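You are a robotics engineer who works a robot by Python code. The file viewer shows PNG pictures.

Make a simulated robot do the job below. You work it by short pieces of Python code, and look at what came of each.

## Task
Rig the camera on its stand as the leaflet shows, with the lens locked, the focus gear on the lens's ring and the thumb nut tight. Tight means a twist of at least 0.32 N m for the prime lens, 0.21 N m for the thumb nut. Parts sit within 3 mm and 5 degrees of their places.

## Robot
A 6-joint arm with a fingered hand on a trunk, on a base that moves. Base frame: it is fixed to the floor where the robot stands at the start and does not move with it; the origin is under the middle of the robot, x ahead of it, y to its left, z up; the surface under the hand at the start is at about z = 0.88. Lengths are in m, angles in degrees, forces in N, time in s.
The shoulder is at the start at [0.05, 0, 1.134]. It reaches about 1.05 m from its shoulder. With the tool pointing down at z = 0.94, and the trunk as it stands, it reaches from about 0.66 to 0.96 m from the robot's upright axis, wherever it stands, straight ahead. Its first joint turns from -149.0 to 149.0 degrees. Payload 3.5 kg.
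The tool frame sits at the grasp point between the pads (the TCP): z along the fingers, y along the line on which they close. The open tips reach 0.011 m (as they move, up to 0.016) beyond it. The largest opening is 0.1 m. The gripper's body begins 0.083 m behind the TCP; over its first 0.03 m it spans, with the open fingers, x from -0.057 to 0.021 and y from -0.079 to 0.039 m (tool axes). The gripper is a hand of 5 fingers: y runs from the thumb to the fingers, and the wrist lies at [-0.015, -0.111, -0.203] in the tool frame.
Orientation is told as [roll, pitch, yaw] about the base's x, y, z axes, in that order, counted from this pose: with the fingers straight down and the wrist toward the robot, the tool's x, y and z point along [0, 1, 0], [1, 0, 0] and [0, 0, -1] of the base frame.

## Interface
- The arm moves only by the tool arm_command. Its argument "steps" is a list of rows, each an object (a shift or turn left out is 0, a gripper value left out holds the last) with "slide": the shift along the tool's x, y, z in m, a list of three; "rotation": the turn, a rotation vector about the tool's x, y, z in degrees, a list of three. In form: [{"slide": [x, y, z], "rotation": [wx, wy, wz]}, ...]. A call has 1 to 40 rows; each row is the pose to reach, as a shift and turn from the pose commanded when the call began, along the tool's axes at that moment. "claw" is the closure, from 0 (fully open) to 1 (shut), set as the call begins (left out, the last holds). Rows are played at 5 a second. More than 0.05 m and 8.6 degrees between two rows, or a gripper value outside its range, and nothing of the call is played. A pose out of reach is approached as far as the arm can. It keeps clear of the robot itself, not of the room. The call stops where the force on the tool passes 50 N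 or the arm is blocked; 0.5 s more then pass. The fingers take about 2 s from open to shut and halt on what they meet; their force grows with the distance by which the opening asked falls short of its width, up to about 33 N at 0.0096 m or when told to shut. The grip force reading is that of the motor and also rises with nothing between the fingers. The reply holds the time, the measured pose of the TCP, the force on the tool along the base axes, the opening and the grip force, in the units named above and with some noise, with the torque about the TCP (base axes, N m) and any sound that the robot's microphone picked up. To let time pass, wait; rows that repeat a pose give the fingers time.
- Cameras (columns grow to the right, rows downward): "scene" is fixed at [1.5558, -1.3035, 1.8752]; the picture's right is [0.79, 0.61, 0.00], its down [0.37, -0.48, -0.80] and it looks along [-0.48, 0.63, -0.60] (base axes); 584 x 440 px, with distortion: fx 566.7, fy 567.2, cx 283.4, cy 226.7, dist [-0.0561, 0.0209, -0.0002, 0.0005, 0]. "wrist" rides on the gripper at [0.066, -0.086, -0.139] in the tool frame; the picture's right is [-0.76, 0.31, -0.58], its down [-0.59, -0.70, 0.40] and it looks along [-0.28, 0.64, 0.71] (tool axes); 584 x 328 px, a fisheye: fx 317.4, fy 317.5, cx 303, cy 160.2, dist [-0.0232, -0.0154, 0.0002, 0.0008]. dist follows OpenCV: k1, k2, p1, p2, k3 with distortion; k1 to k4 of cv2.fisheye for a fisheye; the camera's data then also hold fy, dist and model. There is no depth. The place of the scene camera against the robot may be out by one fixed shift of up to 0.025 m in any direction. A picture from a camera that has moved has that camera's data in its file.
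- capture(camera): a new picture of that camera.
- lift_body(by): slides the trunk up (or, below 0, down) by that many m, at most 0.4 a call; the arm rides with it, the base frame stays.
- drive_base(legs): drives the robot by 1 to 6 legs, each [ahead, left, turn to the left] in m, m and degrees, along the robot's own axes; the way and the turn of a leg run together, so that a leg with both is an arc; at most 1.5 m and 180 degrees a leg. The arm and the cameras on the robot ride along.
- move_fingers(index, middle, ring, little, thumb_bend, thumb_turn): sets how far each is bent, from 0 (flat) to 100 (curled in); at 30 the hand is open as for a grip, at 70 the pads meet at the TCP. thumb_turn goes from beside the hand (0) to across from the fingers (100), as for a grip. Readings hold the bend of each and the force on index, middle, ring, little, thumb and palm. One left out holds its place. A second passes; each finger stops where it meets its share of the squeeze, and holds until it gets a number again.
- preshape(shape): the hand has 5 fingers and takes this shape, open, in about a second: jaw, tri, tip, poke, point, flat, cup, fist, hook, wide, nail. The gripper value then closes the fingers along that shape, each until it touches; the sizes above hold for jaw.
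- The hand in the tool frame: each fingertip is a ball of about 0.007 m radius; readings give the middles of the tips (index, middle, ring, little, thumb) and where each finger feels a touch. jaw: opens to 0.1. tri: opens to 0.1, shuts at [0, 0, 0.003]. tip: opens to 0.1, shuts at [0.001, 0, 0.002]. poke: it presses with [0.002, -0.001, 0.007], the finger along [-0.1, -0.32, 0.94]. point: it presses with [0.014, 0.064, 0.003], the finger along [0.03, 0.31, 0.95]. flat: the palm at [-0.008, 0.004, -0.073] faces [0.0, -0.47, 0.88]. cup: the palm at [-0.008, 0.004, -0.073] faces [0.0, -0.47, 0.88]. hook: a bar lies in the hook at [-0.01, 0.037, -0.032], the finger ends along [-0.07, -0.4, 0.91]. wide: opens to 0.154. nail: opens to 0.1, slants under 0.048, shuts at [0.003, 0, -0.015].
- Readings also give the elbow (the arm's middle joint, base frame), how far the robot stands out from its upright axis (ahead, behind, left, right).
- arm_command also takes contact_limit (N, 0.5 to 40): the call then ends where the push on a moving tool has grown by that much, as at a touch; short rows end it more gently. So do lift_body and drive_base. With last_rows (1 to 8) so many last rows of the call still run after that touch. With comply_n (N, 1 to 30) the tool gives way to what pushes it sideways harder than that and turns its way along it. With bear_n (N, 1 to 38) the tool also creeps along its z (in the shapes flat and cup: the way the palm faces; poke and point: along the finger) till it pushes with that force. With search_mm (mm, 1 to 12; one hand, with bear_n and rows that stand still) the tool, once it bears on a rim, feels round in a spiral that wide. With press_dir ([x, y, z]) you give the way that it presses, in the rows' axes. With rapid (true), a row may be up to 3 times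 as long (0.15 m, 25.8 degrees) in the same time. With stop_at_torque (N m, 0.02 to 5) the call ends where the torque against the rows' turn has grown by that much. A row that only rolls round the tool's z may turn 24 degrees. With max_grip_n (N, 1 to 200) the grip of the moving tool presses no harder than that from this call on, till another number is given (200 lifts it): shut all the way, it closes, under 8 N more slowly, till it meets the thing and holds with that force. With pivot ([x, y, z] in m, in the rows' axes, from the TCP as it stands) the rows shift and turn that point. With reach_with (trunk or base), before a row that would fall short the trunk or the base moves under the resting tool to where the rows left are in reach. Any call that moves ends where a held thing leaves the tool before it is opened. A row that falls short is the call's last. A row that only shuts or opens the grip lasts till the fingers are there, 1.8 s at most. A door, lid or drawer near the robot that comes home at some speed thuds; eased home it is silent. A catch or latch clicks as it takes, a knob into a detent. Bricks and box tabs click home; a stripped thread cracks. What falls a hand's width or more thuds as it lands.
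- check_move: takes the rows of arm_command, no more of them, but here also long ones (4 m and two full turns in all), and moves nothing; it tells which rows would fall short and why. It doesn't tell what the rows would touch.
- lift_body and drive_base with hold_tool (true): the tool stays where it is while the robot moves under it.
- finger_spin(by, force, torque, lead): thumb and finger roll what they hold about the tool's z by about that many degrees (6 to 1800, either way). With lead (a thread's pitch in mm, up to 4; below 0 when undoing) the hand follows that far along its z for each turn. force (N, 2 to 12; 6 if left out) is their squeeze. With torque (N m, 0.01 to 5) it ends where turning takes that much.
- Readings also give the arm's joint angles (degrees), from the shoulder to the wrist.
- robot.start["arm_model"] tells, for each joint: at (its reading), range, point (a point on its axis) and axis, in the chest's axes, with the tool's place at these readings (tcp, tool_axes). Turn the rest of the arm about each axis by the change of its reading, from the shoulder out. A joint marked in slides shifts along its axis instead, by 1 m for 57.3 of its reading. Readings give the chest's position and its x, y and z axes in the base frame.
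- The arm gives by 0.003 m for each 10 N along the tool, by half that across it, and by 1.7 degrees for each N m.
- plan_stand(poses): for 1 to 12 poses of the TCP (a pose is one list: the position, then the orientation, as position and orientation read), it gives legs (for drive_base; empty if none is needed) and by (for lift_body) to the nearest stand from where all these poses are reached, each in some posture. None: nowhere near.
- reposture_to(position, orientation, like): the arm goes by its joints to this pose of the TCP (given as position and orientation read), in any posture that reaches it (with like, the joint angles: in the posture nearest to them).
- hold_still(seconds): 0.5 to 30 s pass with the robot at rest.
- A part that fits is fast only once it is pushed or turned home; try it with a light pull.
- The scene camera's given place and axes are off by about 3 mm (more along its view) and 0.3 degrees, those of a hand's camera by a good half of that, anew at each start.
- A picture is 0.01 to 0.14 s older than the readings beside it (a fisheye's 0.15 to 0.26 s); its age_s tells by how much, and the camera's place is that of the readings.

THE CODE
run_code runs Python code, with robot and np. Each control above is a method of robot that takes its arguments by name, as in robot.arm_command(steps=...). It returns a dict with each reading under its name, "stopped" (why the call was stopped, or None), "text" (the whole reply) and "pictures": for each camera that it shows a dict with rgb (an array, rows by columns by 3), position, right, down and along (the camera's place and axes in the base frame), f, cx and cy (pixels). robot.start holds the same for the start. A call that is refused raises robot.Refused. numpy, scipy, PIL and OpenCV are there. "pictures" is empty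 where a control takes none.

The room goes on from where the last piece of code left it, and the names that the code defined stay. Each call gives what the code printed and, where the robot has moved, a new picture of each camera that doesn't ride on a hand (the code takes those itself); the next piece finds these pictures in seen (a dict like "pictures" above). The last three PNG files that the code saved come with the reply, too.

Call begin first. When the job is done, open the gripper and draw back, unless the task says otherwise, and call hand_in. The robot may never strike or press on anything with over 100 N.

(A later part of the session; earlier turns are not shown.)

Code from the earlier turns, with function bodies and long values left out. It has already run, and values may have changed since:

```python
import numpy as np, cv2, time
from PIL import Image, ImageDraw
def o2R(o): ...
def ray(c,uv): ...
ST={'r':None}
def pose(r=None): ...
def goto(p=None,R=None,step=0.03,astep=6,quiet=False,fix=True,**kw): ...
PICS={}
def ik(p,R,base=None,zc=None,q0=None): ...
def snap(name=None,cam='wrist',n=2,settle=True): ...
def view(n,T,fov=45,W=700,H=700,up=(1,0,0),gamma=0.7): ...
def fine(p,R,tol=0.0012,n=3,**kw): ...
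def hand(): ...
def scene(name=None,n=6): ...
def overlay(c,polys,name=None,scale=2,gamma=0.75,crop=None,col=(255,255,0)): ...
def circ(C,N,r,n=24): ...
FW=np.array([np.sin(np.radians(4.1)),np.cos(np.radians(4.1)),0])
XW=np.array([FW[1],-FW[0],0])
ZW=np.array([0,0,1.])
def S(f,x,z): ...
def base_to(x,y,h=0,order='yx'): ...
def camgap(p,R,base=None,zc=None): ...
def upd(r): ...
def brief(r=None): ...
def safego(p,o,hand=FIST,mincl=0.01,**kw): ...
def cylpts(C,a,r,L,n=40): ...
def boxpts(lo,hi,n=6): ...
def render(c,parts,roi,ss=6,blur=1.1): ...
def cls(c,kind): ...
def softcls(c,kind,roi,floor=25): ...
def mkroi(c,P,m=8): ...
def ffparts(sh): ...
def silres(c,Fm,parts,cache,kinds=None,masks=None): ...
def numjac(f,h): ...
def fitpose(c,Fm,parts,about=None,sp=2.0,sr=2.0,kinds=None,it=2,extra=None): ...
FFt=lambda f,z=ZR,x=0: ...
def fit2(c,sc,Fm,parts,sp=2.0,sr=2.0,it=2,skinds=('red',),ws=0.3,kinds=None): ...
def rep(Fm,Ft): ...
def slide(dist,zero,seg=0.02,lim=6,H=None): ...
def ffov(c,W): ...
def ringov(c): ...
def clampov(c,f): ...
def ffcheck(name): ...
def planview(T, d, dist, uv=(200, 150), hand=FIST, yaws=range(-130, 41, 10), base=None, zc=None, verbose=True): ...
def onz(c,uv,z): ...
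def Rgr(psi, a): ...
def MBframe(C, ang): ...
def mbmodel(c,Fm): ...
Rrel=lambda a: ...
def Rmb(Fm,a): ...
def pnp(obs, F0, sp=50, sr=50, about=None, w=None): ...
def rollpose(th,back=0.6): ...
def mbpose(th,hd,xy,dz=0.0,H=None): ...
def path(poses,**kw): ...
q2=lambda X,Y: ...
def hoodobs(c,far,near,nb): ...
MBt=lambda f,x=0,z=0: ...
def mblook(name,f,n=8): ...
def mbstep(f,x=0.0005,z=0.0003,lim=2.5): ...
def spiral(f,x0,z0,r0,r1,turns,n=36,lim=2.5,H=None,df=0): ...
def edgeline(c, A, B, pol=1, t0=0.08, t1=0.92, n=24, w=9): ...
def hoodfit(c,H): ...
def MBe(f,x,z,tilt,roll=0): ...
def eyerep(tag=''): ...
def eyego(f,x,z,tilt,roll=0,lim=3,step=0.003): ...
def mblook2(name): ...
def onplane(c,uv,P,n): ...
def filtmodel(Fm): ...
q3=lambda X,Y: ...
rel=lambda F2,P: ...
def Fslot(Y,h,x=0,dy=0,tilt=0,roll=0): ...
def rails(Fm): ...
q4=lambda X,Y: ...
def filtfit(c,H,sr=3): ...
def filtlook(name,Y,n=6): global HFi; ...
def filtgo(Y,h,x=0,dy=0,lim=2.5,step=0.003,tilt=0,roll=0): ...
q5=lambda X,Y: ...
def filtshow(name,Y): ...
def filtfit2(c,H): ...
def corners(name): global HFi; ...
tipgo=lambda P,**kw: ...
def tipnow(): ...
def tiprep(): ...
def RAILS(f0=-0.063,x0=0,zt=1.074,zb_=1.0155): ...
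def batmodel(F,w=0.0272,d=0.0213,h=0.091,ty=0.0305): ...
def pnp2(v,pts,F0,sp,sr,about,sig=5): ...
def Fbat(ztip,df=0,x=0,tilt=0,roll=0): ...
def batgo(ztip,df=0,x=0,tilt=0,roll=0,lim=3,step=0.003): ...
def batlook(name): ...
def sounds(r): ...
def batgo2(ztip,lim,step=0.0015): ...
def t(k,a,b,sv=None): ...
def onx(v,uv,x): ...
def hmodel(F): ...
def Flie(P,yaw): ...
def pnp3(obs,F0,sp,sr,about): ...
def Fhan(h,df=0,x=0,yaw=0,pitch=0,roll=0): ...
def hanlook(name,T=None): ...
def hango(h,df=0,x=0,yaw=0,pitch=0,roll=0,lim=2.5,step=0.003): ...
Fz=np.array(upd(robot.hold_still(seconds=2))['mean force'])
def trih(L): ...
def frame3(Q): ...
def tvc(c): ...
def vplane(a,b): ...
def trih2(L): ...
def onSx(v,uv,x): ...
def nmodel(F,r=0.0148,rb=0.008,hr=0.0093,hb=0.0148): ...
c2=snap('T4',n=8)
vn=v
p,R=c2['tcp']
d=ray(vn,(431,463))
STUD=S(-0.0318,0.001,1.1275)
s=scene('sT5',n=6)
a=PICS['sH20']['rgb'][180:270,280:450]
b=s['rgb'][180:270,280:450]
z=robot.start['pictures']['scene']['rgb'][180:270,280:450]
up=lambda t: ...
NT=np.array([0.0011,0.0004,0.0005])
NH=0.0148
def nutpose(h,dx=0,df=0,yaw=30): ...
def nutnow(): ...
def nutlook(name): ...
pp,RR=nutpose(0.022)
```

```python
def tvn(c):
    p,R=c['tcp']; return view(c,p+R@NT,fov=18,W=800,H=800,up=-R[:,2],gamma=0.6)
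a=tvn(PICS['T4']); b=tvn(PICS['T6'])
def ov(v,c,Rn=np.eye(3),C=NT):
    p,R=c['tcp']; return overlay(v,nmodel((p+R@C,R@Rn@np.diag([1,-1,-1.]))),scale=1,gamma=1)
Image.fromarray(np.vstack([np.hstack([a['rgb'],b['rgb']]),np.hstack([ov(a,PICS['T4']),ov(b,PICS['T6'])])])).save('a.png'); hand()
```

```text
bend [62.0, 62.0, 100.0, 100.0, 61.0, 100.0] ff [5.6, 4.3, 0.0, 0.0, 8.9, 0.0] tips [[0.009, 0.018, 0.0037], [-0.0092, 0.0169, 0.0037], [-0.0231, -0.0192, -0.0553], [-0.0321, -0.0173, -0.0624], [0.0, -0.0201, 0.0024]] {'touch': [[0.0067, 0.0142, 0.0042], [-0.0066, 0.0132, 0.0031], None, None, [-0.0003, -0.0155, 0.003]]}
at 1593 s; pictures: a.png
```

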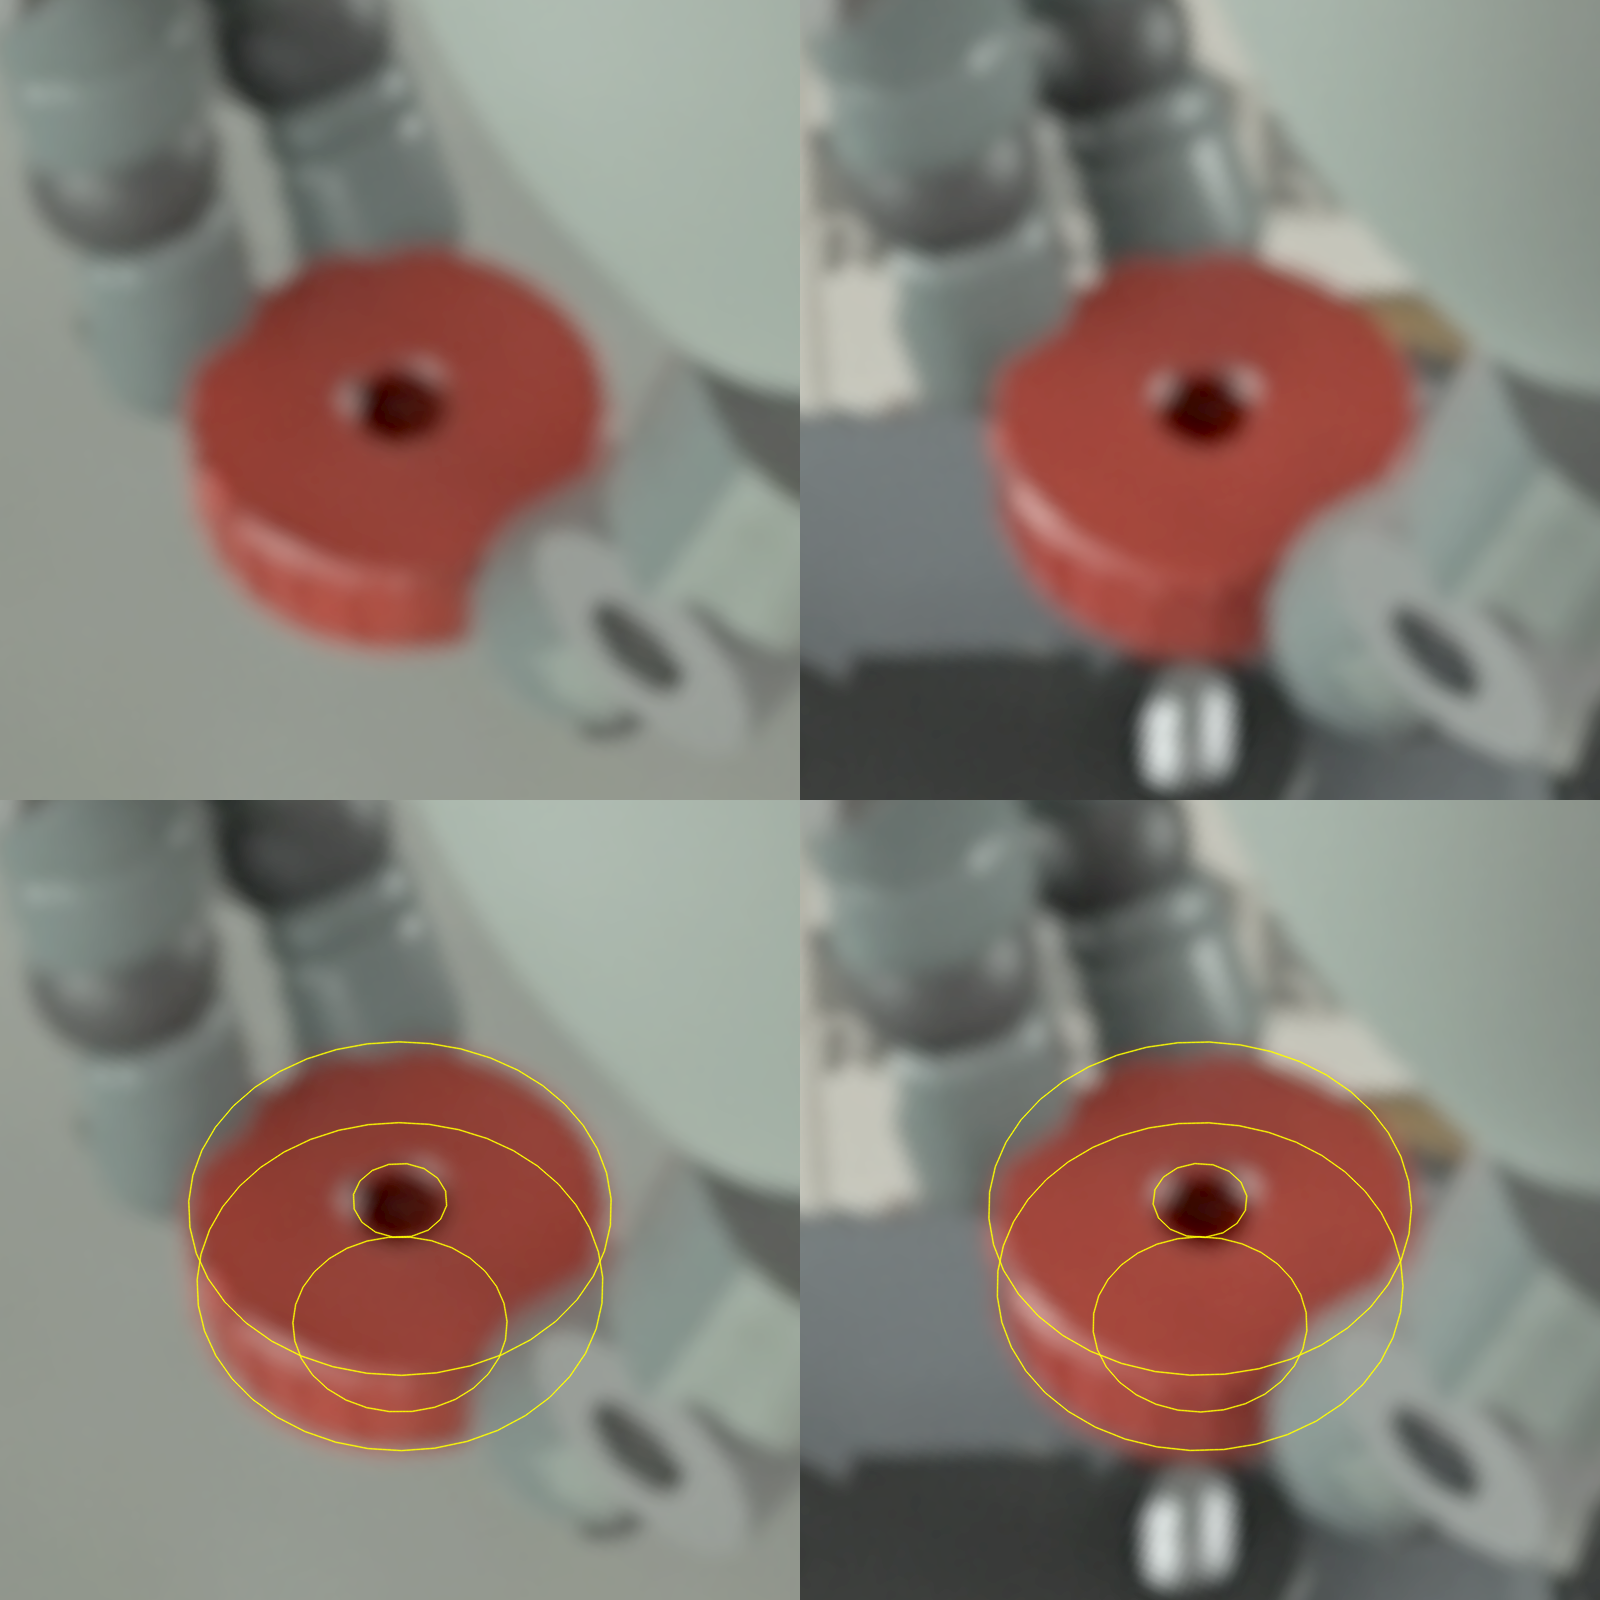

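```python
def nutrep(n=0.5):
    r=upd(robot.hold_still(seconds=n)); F=np.array(r['mean force'])-Fz; C,R=nutnow(); B=C-R[:,2]*NH-STUD; T_=np.array(r['torque'])
    print('bottom vs stud tip (f,x,z) mm',np.round([B@FW*1e3,B@XW*1e3,B[2]*1e3],1),'F(f,x,z)',np.round([F@FW,F@XW,F[2]],2),'Tz',round(T_[2],3),'yaw',r['orientation'][2]); return F,B
def nutgo(h,dx=0,df=0,yaw=30,lim=2,step=0.0015):
    pp,RR=nutpose(h,dx,df,yaw); r=goto(pp,RR,step=step,astep=3,contact_limit=lim,quiet=True)
    if r['stopped']: print('STOP',end=' ')
    return nutrep()+(r['stopped'],)
Fz=np.array(upd(robot.hold_still(seconds=2))['mean force']); print(Fz)
nutgo(0.008,step=0.003); nutgo(0.003)
for h in (0.0,-0.002,-0.004):
    F,B,st=nutgo(h)
    if st or F[2]>1.5: break
c,vh,vs=nutlook('T7')
```

```text
[ 0.11  0.07 -0.31]
bottom vs stud tip (f,x,z) mm [ 1.  -0.4  6.7] F(f,x,z) [0.03 0.33 0.06] Tz -0.02 yaw 30.4
bottom vs stud tip (f,x,z) mm [-1.3 -1.   4.5] F(f,x,z) [-0.05 -0.08 -0.17] Tz -0.01 yaw 29.9
bottom vs stud tip (f,x,z) mm [-1.1  0.6 -0.6] F(f,x,z) [-0.17 -0.21  0.27] Tz -0.02 yaw 29.9
bottom vs stud tip (f,x,z) mm [-0.2 -0.4 -2.2] F(f,x,z) [-0.37 -0.    0.15] Tz -0.01 yaw 29.9
bottom vs stud tip (f,x,z) mm [ 2.1  0.7 -4.3] F(f,x,z) [-0.73 -1.11  0.13] Tz -0.01 yaw 29.9
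at 1604 s; pictures: scene, a.png, b.png
```

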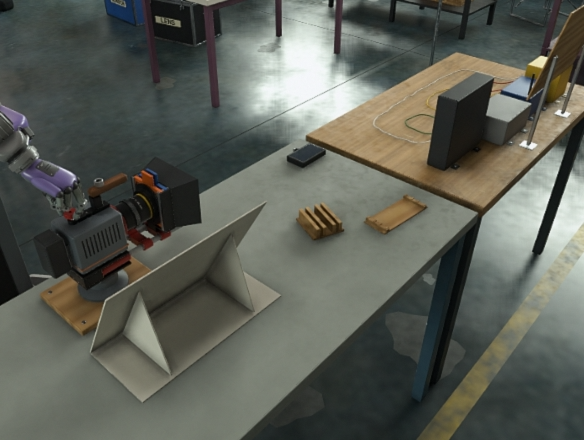

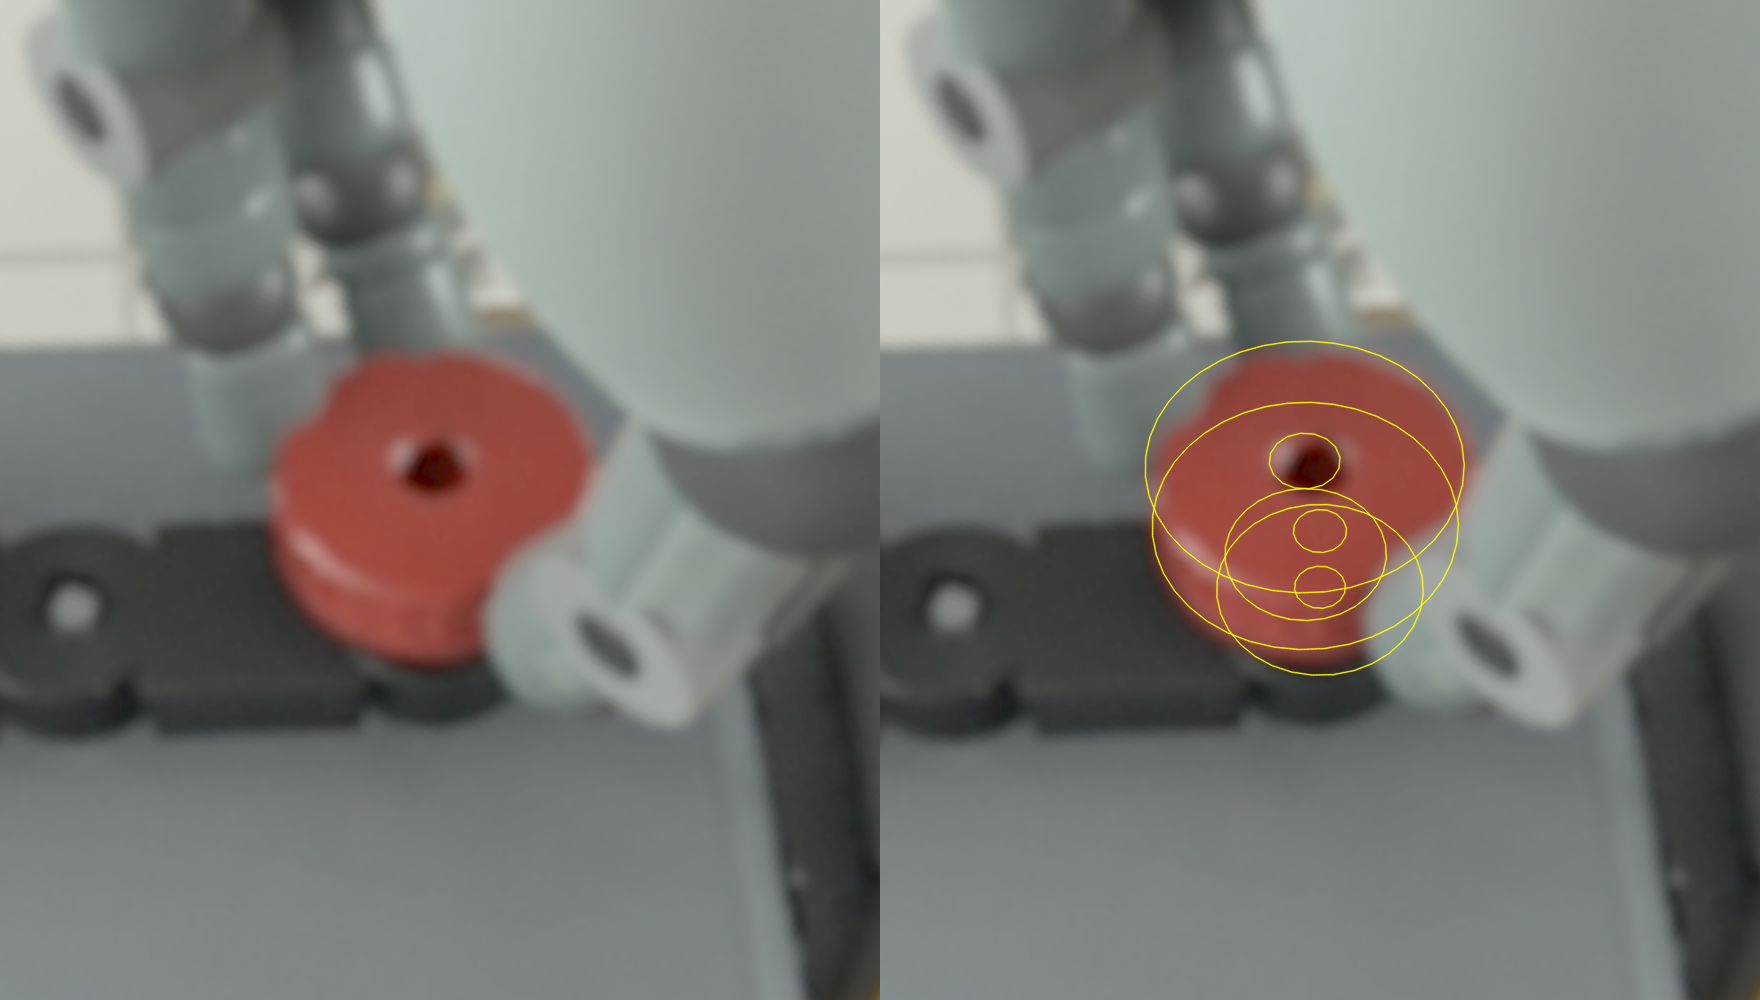

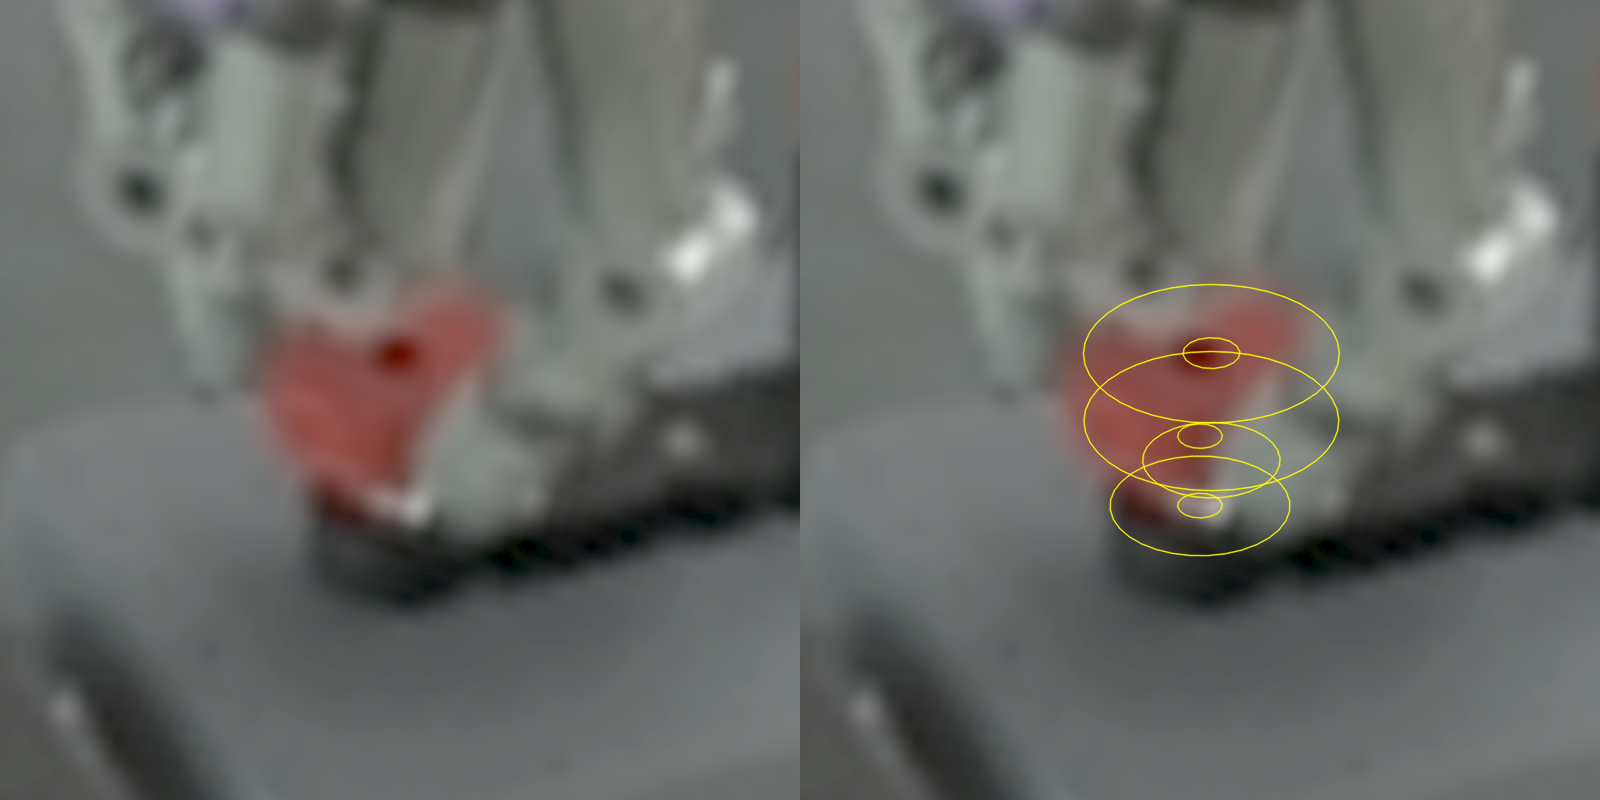

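```python
for h in (-0.005,-0.0065,-0.008,-0.0095):
    F,B,st=nutgo(h,-0.0003,0.0002,lim=2.5)
    if st or F[2]>1.5: break
hand(); c,vh,vs=nutlook('T8')
```

```text
bottom vs stud tip (f,x,z) mm [ 0.3  0.7 -4.8] F(f,x,z) [2.23 0.16 0.38] Tz 0.01 yaw 30.4
STOP bottom vs stud tip (f,x,z) mm [ 1.  -0.6 -5.3] F(f,x,z) [2.06 0.88 0.78] Tz -0.02 yaw 29.8
bend [61.0, 61.0, 100.0, 100.0, 62.0, 100.0] ff [6.5, 4.9, 0.1, 0.0, 8.5, 0.0] tips [[0.009, 0.019, 0.0035], [-0.0092, 0.0169, 0.0037], [-0.0231, -0.0192, -0.0553], [-0.0321, -0.0173, -0.0624], [0.0008, -0.0189, 0.0027]] {'touch': [[0.0068, 0.0138, 0.0043], [-0.0055, 0.0135, 0.0042], None, None, [-0.0002, -0.014, 0.0031]]}
at 1608 s; pictures: scene, a.png, b.png
```

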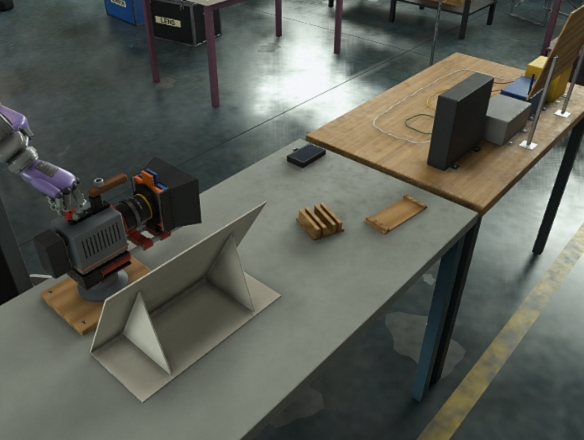

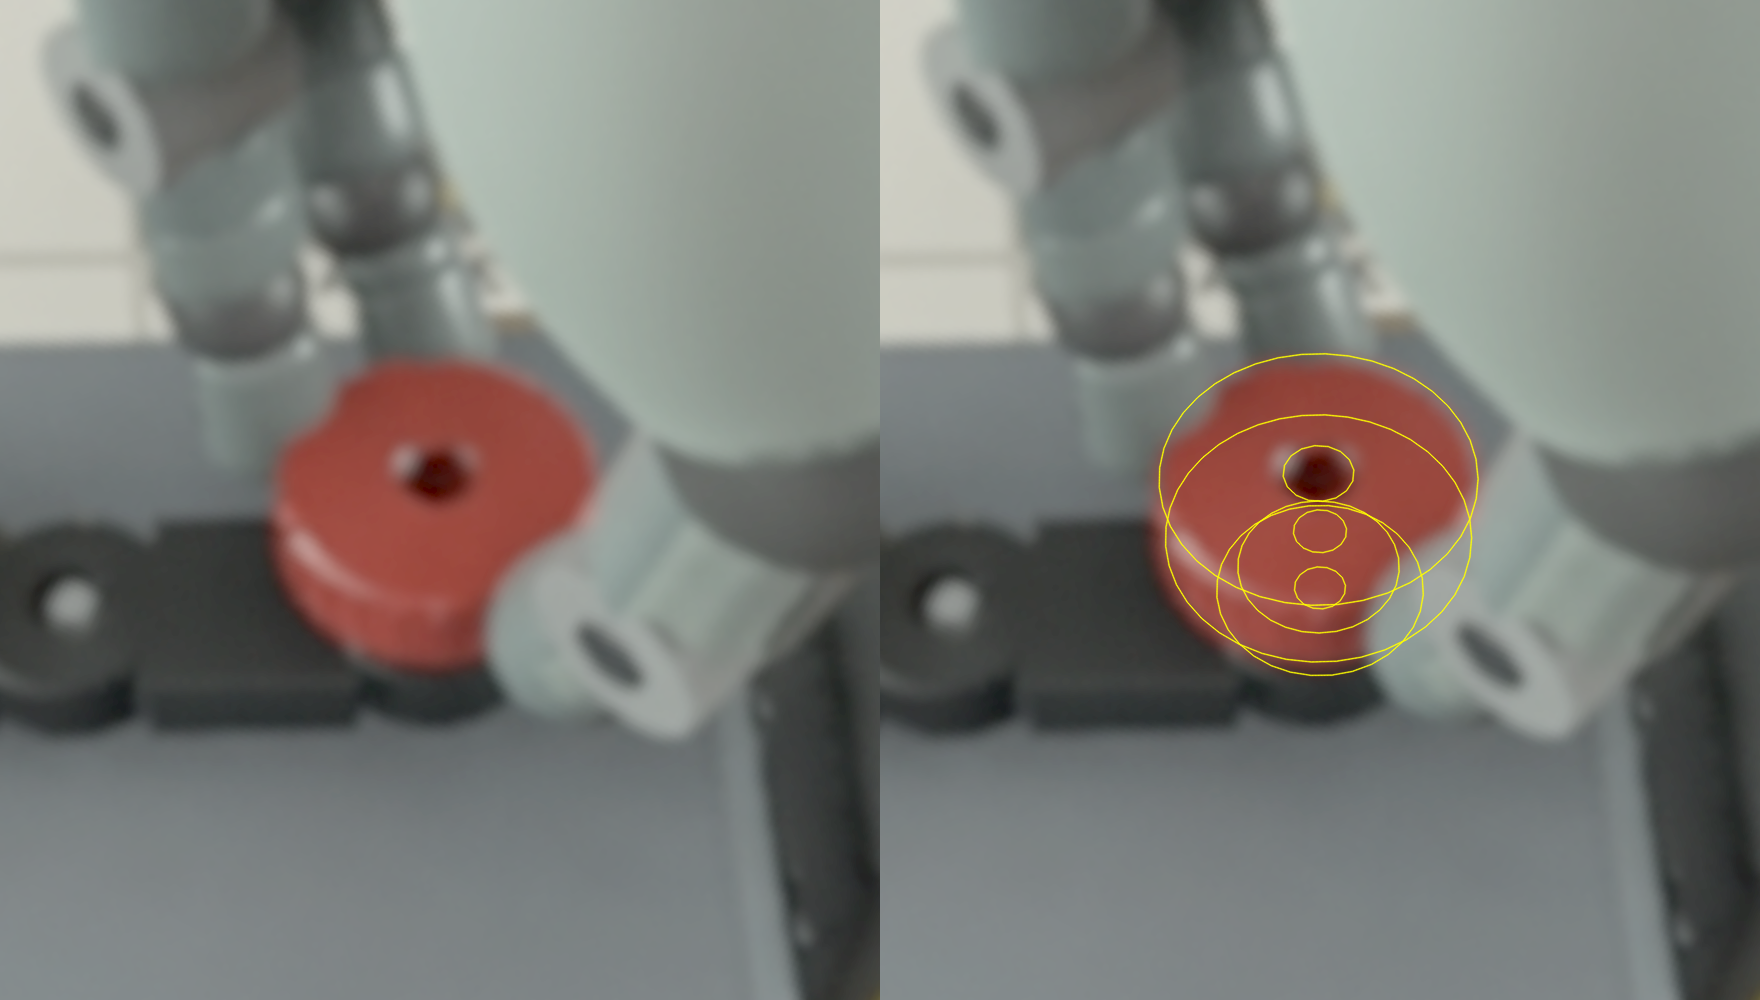

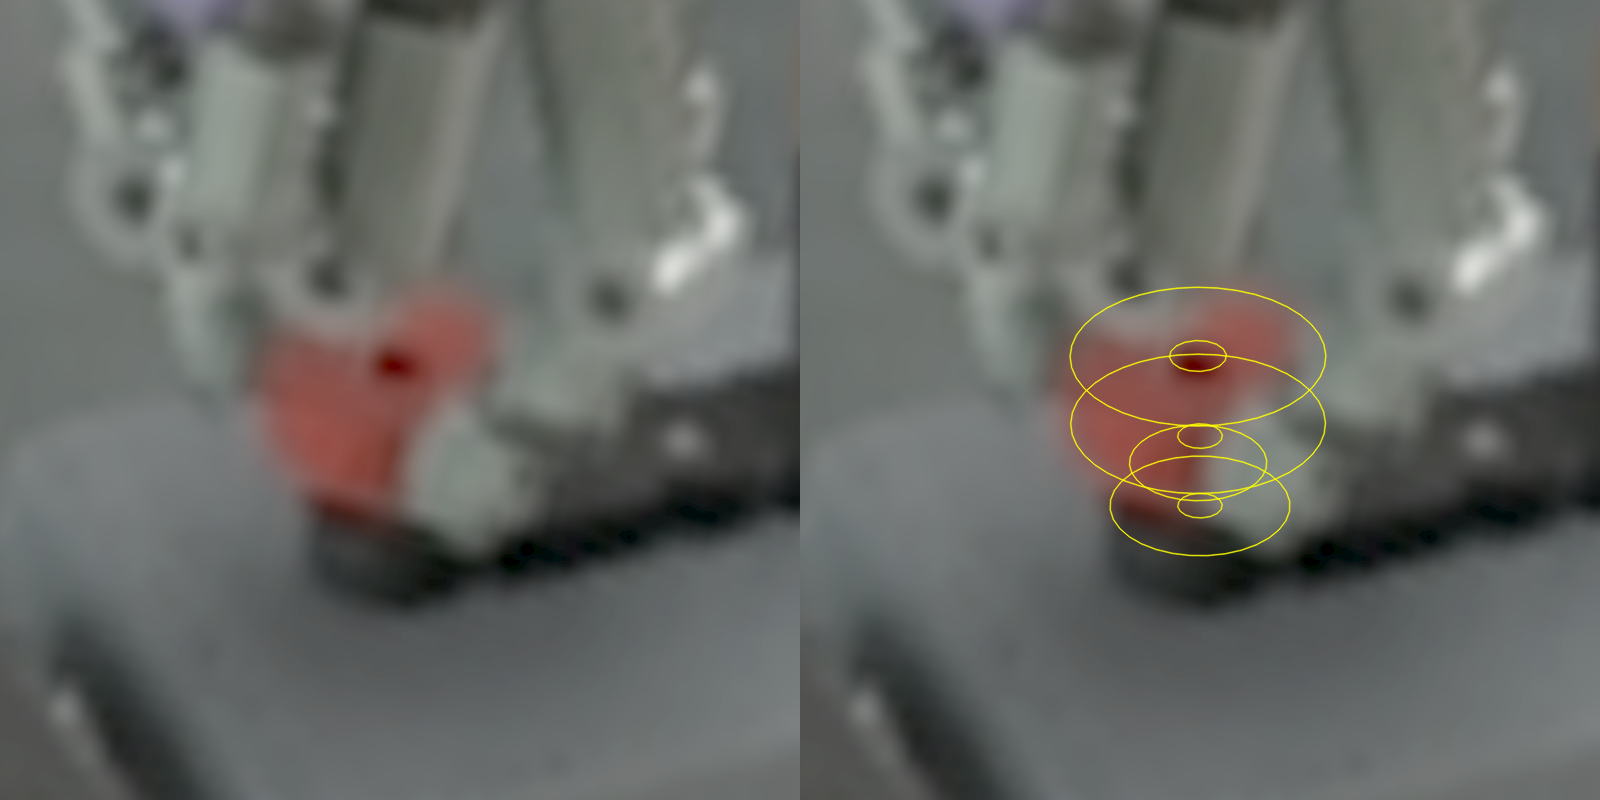

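```python
F,B,st=nutgo(-0.006,0.0003,0.0016,lim=3)
def twist(deg,n,**kw):
    r=upd(robot.arm_command(steps=[{'rotation':[0,0,float(deg*(i+1)/n)]} for i in range(n)],pivot=[float(NT[0]),float(NT[1]),0.0],**kw))
    if r['stopped']: print('STOP',r['stopped'][:200])
    return r
for i in range(2):
    r=twist(35,7,bear_n=2.5,stop_at_torque=0.12); F,B=nutrep()
hand(); c,vh,vs=nutlook('T9')
```

```text
bottom vs stud tip (f,x,z) mm [ 1.1 -0.5 -5.5] F(f,x,z) [1.02 0.03 2.22] Tz 0.01 yaw 29.8
bottom vs stud tip (f,x,z) mm [ 0.4  0.1 -5.7] F(f,x,z) [ 1.15 -0.38  0.83] Tz 0.04 yaw -4.7
bottom vs stud tip (f,x,z) mm [-0.2 -0.3 -7.3] F(f,x,z) [0.88 0.29 2.76] Tz 0.0 yaw -39.9
bend [62.0, 62.0, 100.0, 100.0, 60.0, 100.0] ff [5.8, 4.4, 0.0, 0.1, 9.4, 0.0] tips [[0.0086, 0.018, 0.0043], [-0.0092, 0.0169, 0.0037], [-0.0231, -0.0192, -0.0553], [-0.0321, -0.0173, -0.0624], [-0.0004, -0.0202, 0.0032]] {'touch': [[0.007, 0.0135, 0.0032], [-0.0063, 0.0129, 0.0037], None, None, [-0.0001, -0.014, 0.003]]}
at 1614 s; pictures: scene, a.png, b.png
```

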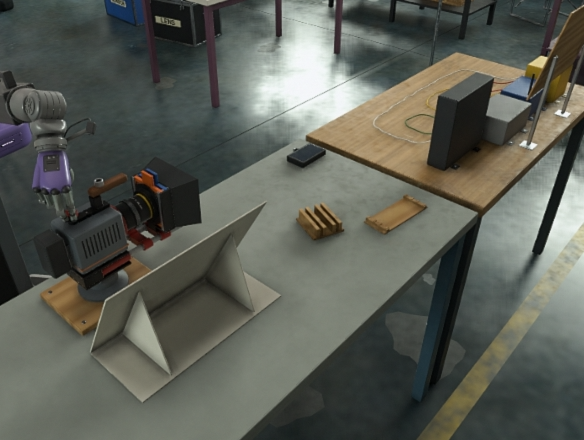

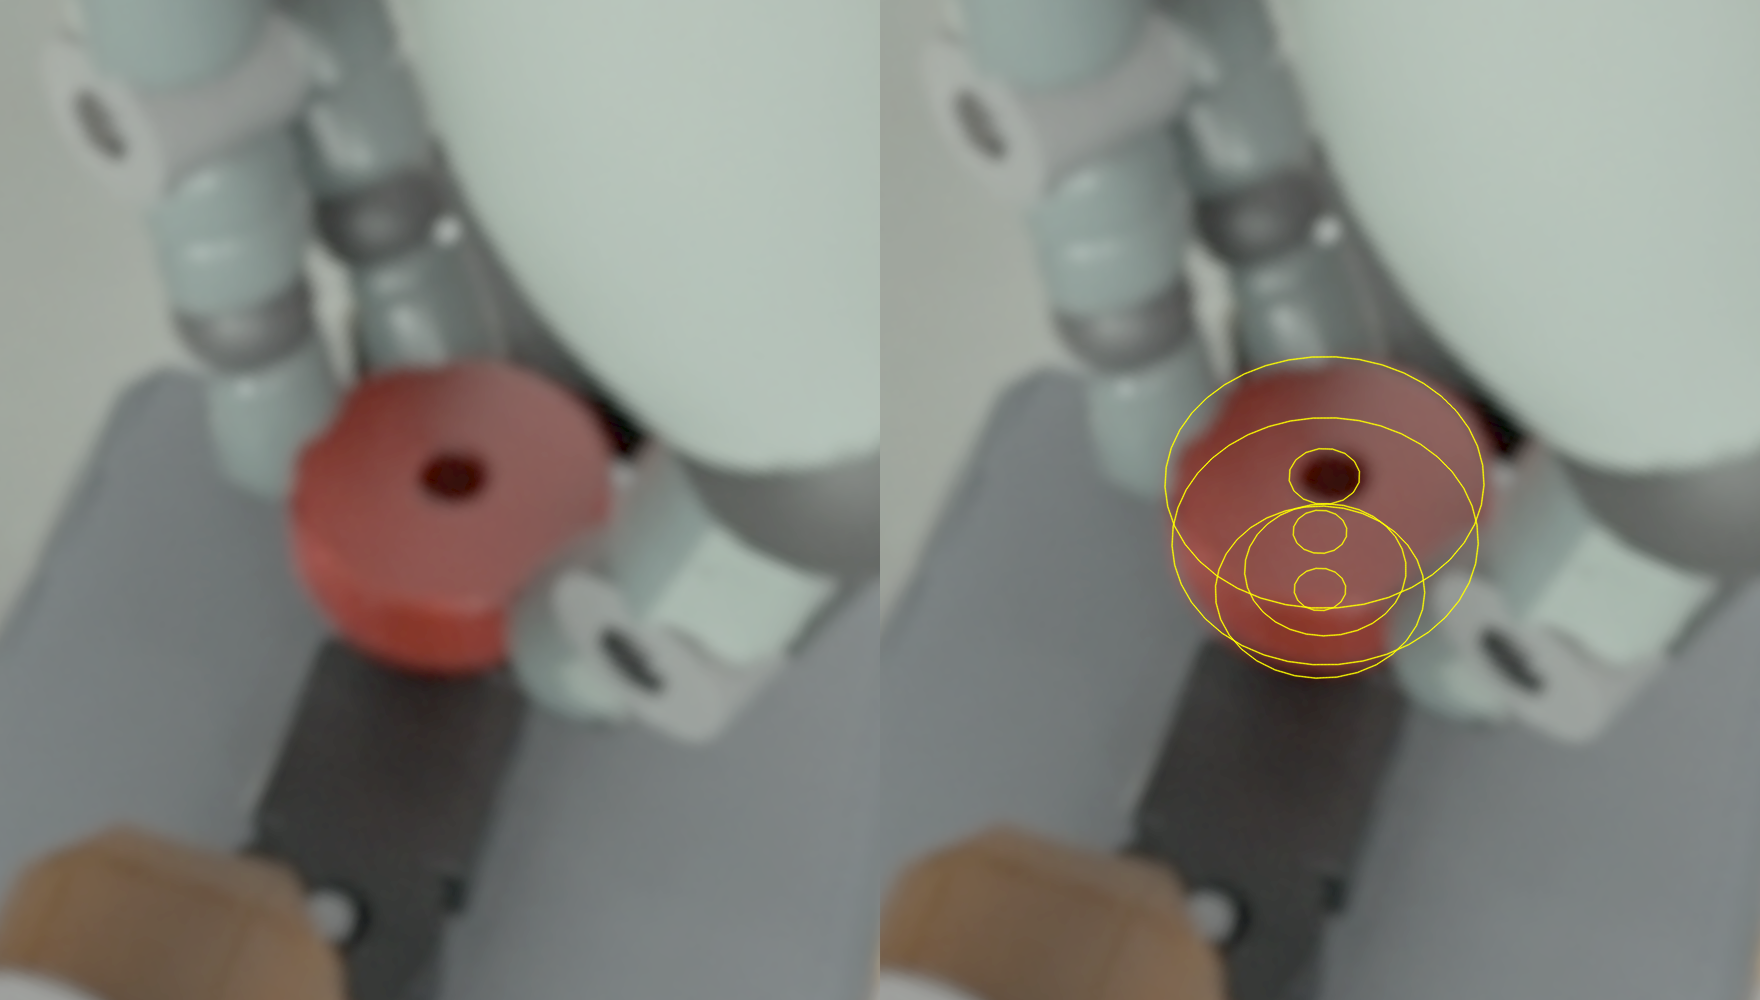

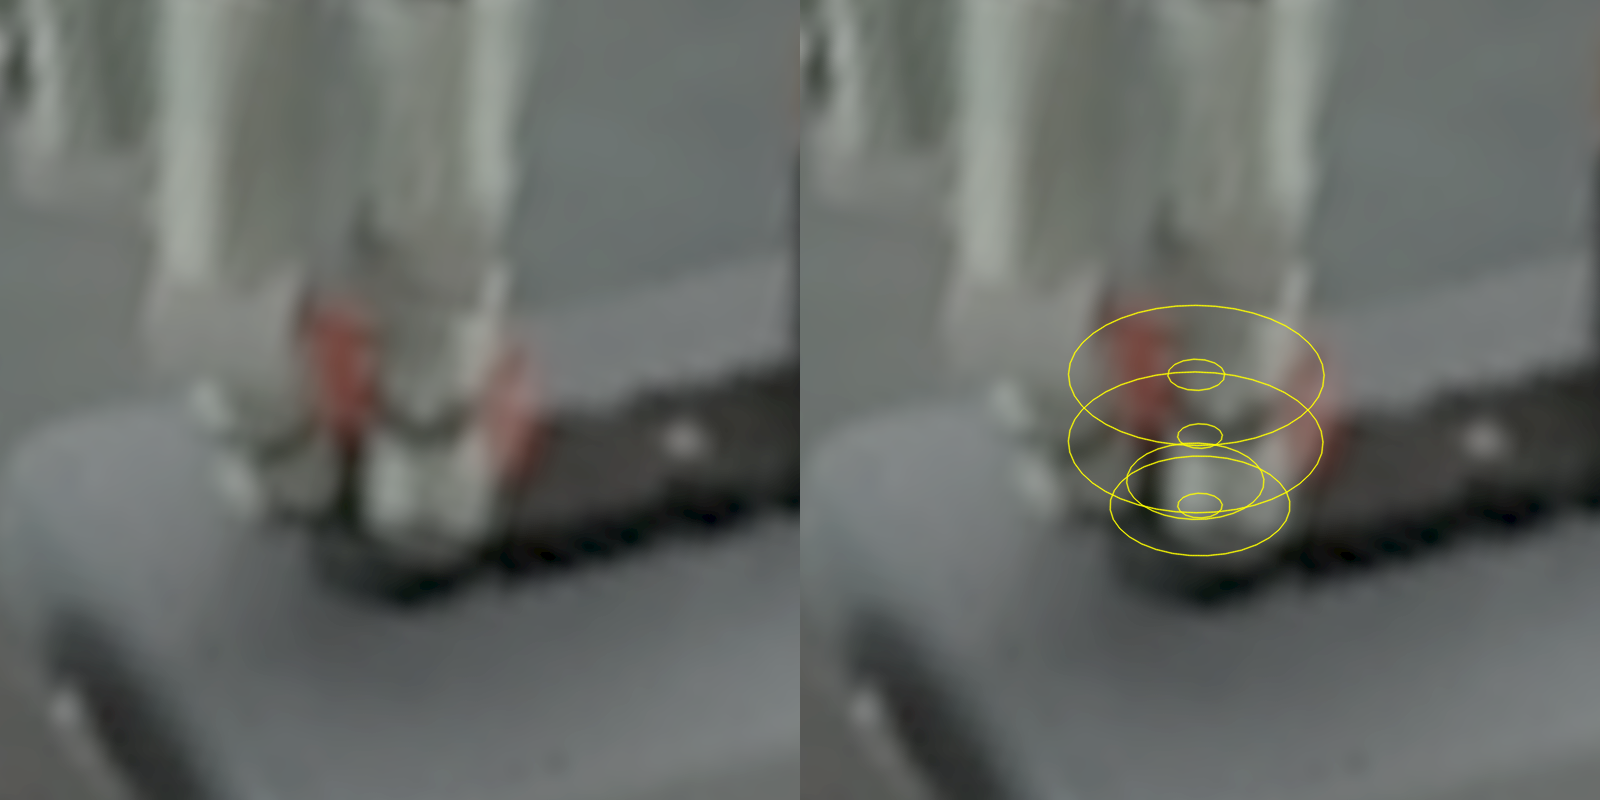

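```python
F,B,st=nutgo(-0.0035,0.0,0.0008,yaw=-40,lim=3)
print('pull',F[2])
F,B,st=nutgo(-0.006,0.0,0.0008,yaw=-40,lim=3)
HN=-0.006; total=70; AX=np.array([0.0,0.0009])
def stroke(tq=0.1,grip=10,deg=70,bear=2.0):
    global HN,total
    upd(robot.arm_command(steps=[{}]*2,claw=1-0.039/0.1))
    pp,RR=nutpose(HN,AX[0],AX[1],30); r=goto(pp,RR,astep=8,quiet=True,contact_limit=4)
    if r['stopped']: print('back-turn stopped'); return None
    upd(robot.arm_command(steps=[{}]*3,claw=1.0,max_grip_n=grip))
    y0=ST['r']['orientation'][2]
    r=twist(deg,int(deg/6),stop_at_torque=tq); st=r['stopped']; F,B=nutrep(); total+=y0-ST['r']['orientation'][2]
    HN+=np.clip((F[2]-1.0)*0.0002,-0.0006,0.0006)
    print('   total',round(total),'HN',round(HN*1e3,1),'touch z',[round(t_[2]*1e3,1) for t_ in ST['r']['touch'] if t_] if 'touch' in ST['r'] else '')
    return st or False
for i in range(3):
    st=stroke()
    if st or st is None: break
c,vh,vs=nutlook('T10')
```

```text
STOP bottom vs stud tip (f,x,z) mm [ 1.3 -0.2 -5.5] F(f,x,z) [-1.23 -0.12 -0.4 ] Tz 0.04 yaw -39.9
pull -0.39999999999999997
bottom vs stud tip (f,x,z) mm [ 1.  -0.4 -5.5] F(f,x,z) [ 0.42  0.84 -0.02] Tz 0.0 yaw -39.8
bottom vs stud tip (f,x,z) mm [-1.3 -1.  -6.5] F(f,x,z) [-1.34 -3.73  0.38] Tz 0.04 yaw -40.3
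   total 140 HN -6.1 touch z [3.9, 3.9, 3.1]
bottom vs stud tip (f,x,z) mm [ 0.3 -0.5 -7.5] F(f,x,z) [-1.49  1.71  0.34] Tz 0.02 yaw -40.0
   total 210 HN -6.3 touch z [3.7, 3.3, 2.8]
bottom vs stud tip (f,x,z) mm [ 0.7 -0.8 -5.9] F(f,x,z) [-1.61  0.43 -0.05] Tz 0.01 yaw -39.9
   total 280 HN -6.5 touch z [4.0, 4.3, 2.0]
at 1645 s; pictures: scene, a.png, b.png
```

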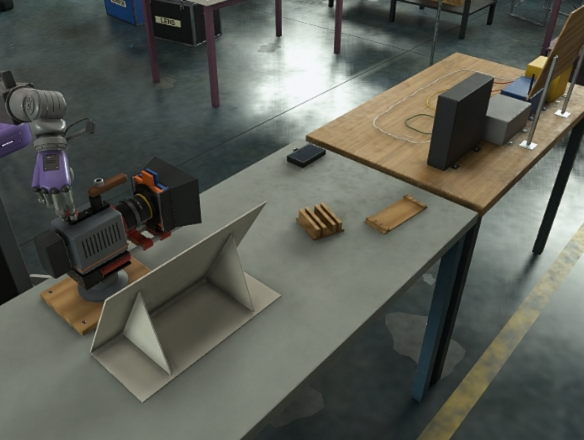

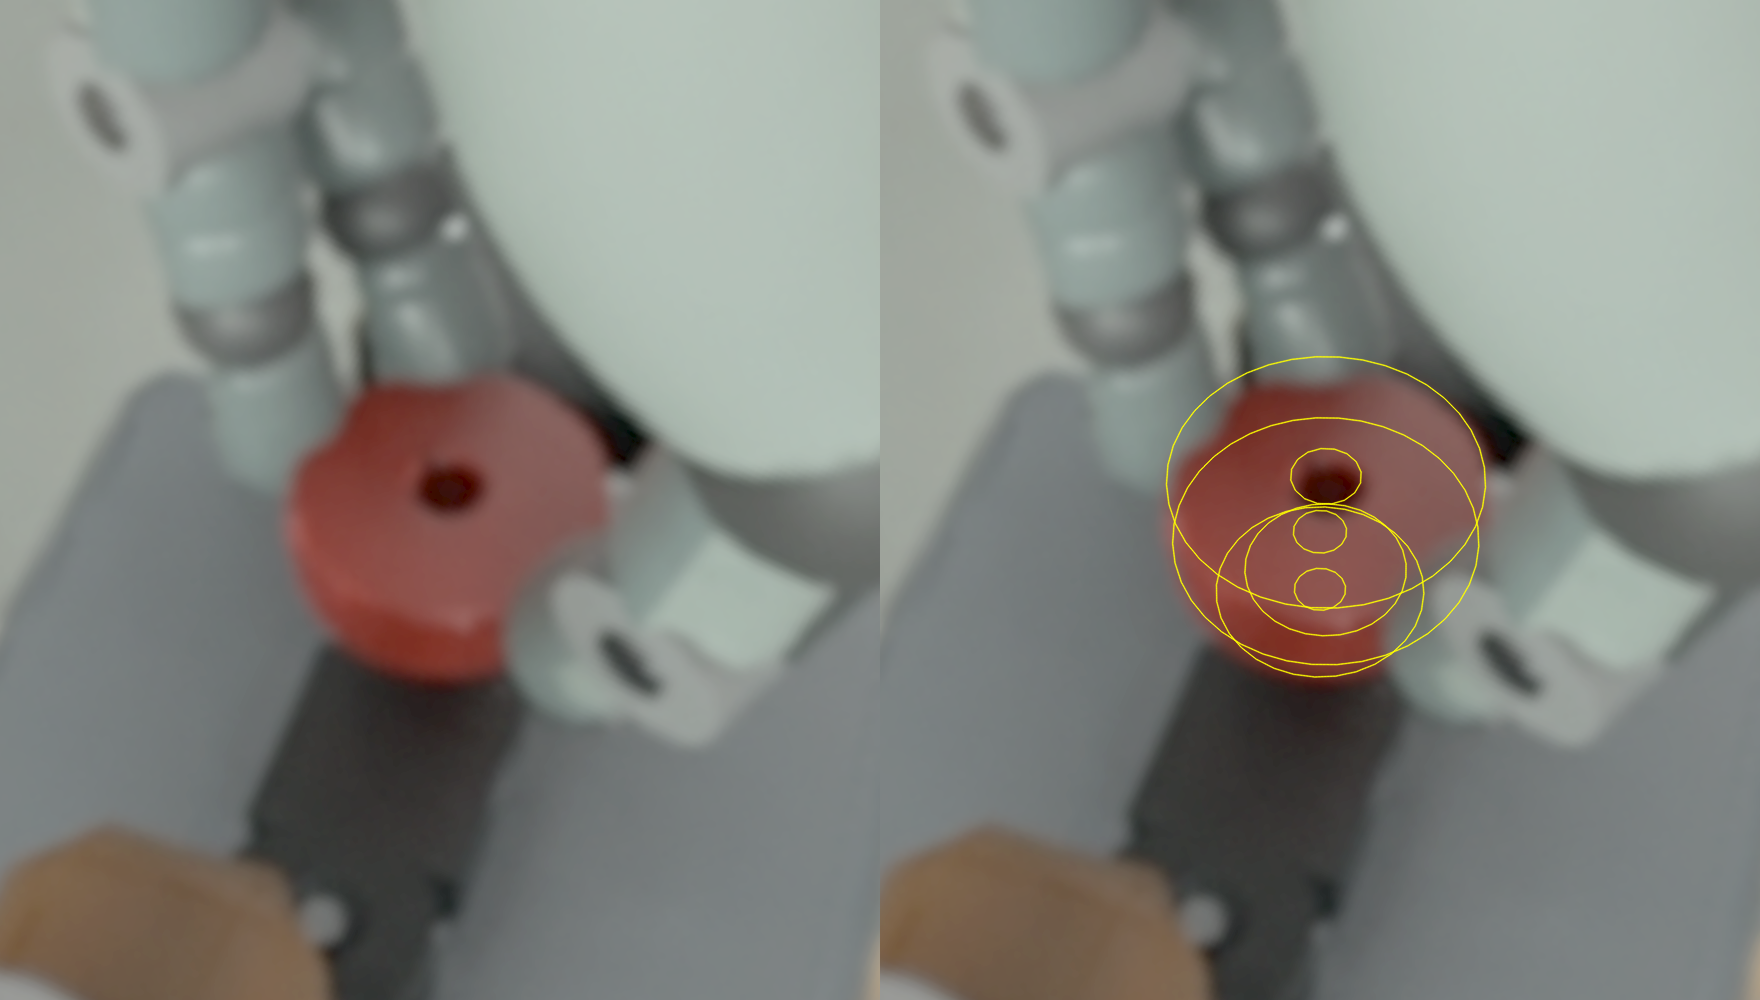

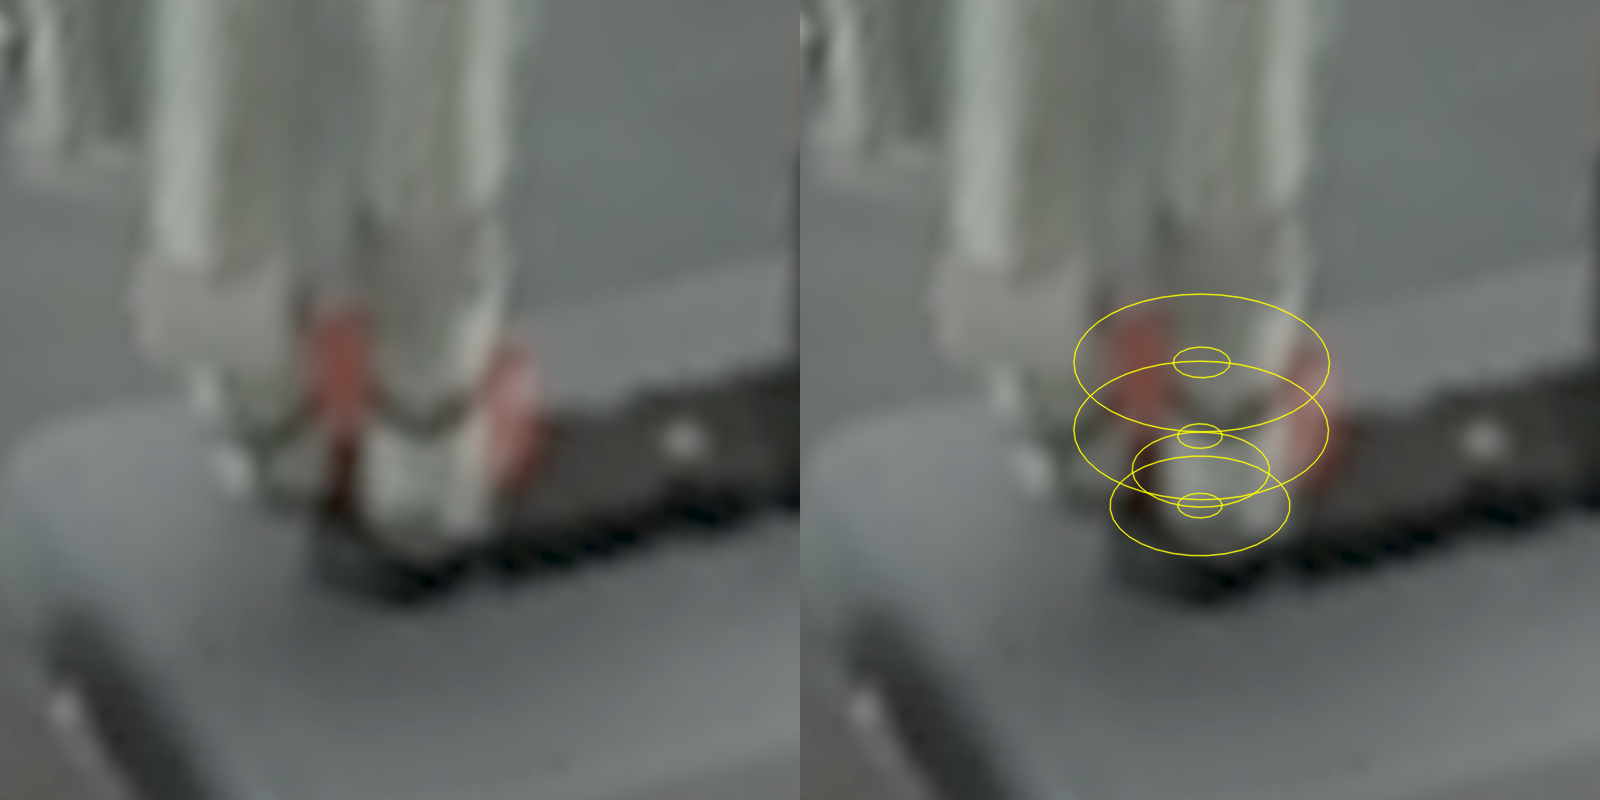

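```python
import inspect
print(HN,total,AX)
brief()
```

```text
-0.006466 280.29999999999995 [0.     0.0009]
t 1644.7 p [0.563, -0.7916, 1.1369] o [-0.3, -0.4, -39.9] F [0.49, -1.67, 0.29] T [0.01, -0.02, 0.0] w 0.0229 ff 10.1
at 1645 s; pictures: none, as the robot has not moved
```

```python
HN=-0.0075
for i in range(3):
    st=stroke(tq=0.1,grip=10)
    if st is None or st: break
c,v,w=nutlook('n_a')
```

```text
bottom vs stud tip (f,x,z) mm [ 0.7 -0.7 -6.1] F(f,x,z) [-2.18  1.49  2.86] Tz 0.03 yaw -40.3
   total 350 HN -7.1 touch z [4.3, 3.7, 3.4]
bottom vs stud tip (f,x,z) mm [-1.   0.6 -7. ] F(f,x,z) [-2.67 -1.98  0.4 ] Tz 0.05 yaw -40.2
   total 421 HN -7.2 touch z [3.9, 3.7, 3.1]
bottom vs stud tip (f,x,z) mm [ 1.3 -0.  -8.8] F(f,x,z) [-2.17  1.45  0.31] Tz 0.03 yaw -39.7
   total 490 HN -7.4 touch z [2.7, 3.0, 2.7]
at 1672 s; pictures: scene, a.png, b.png
```

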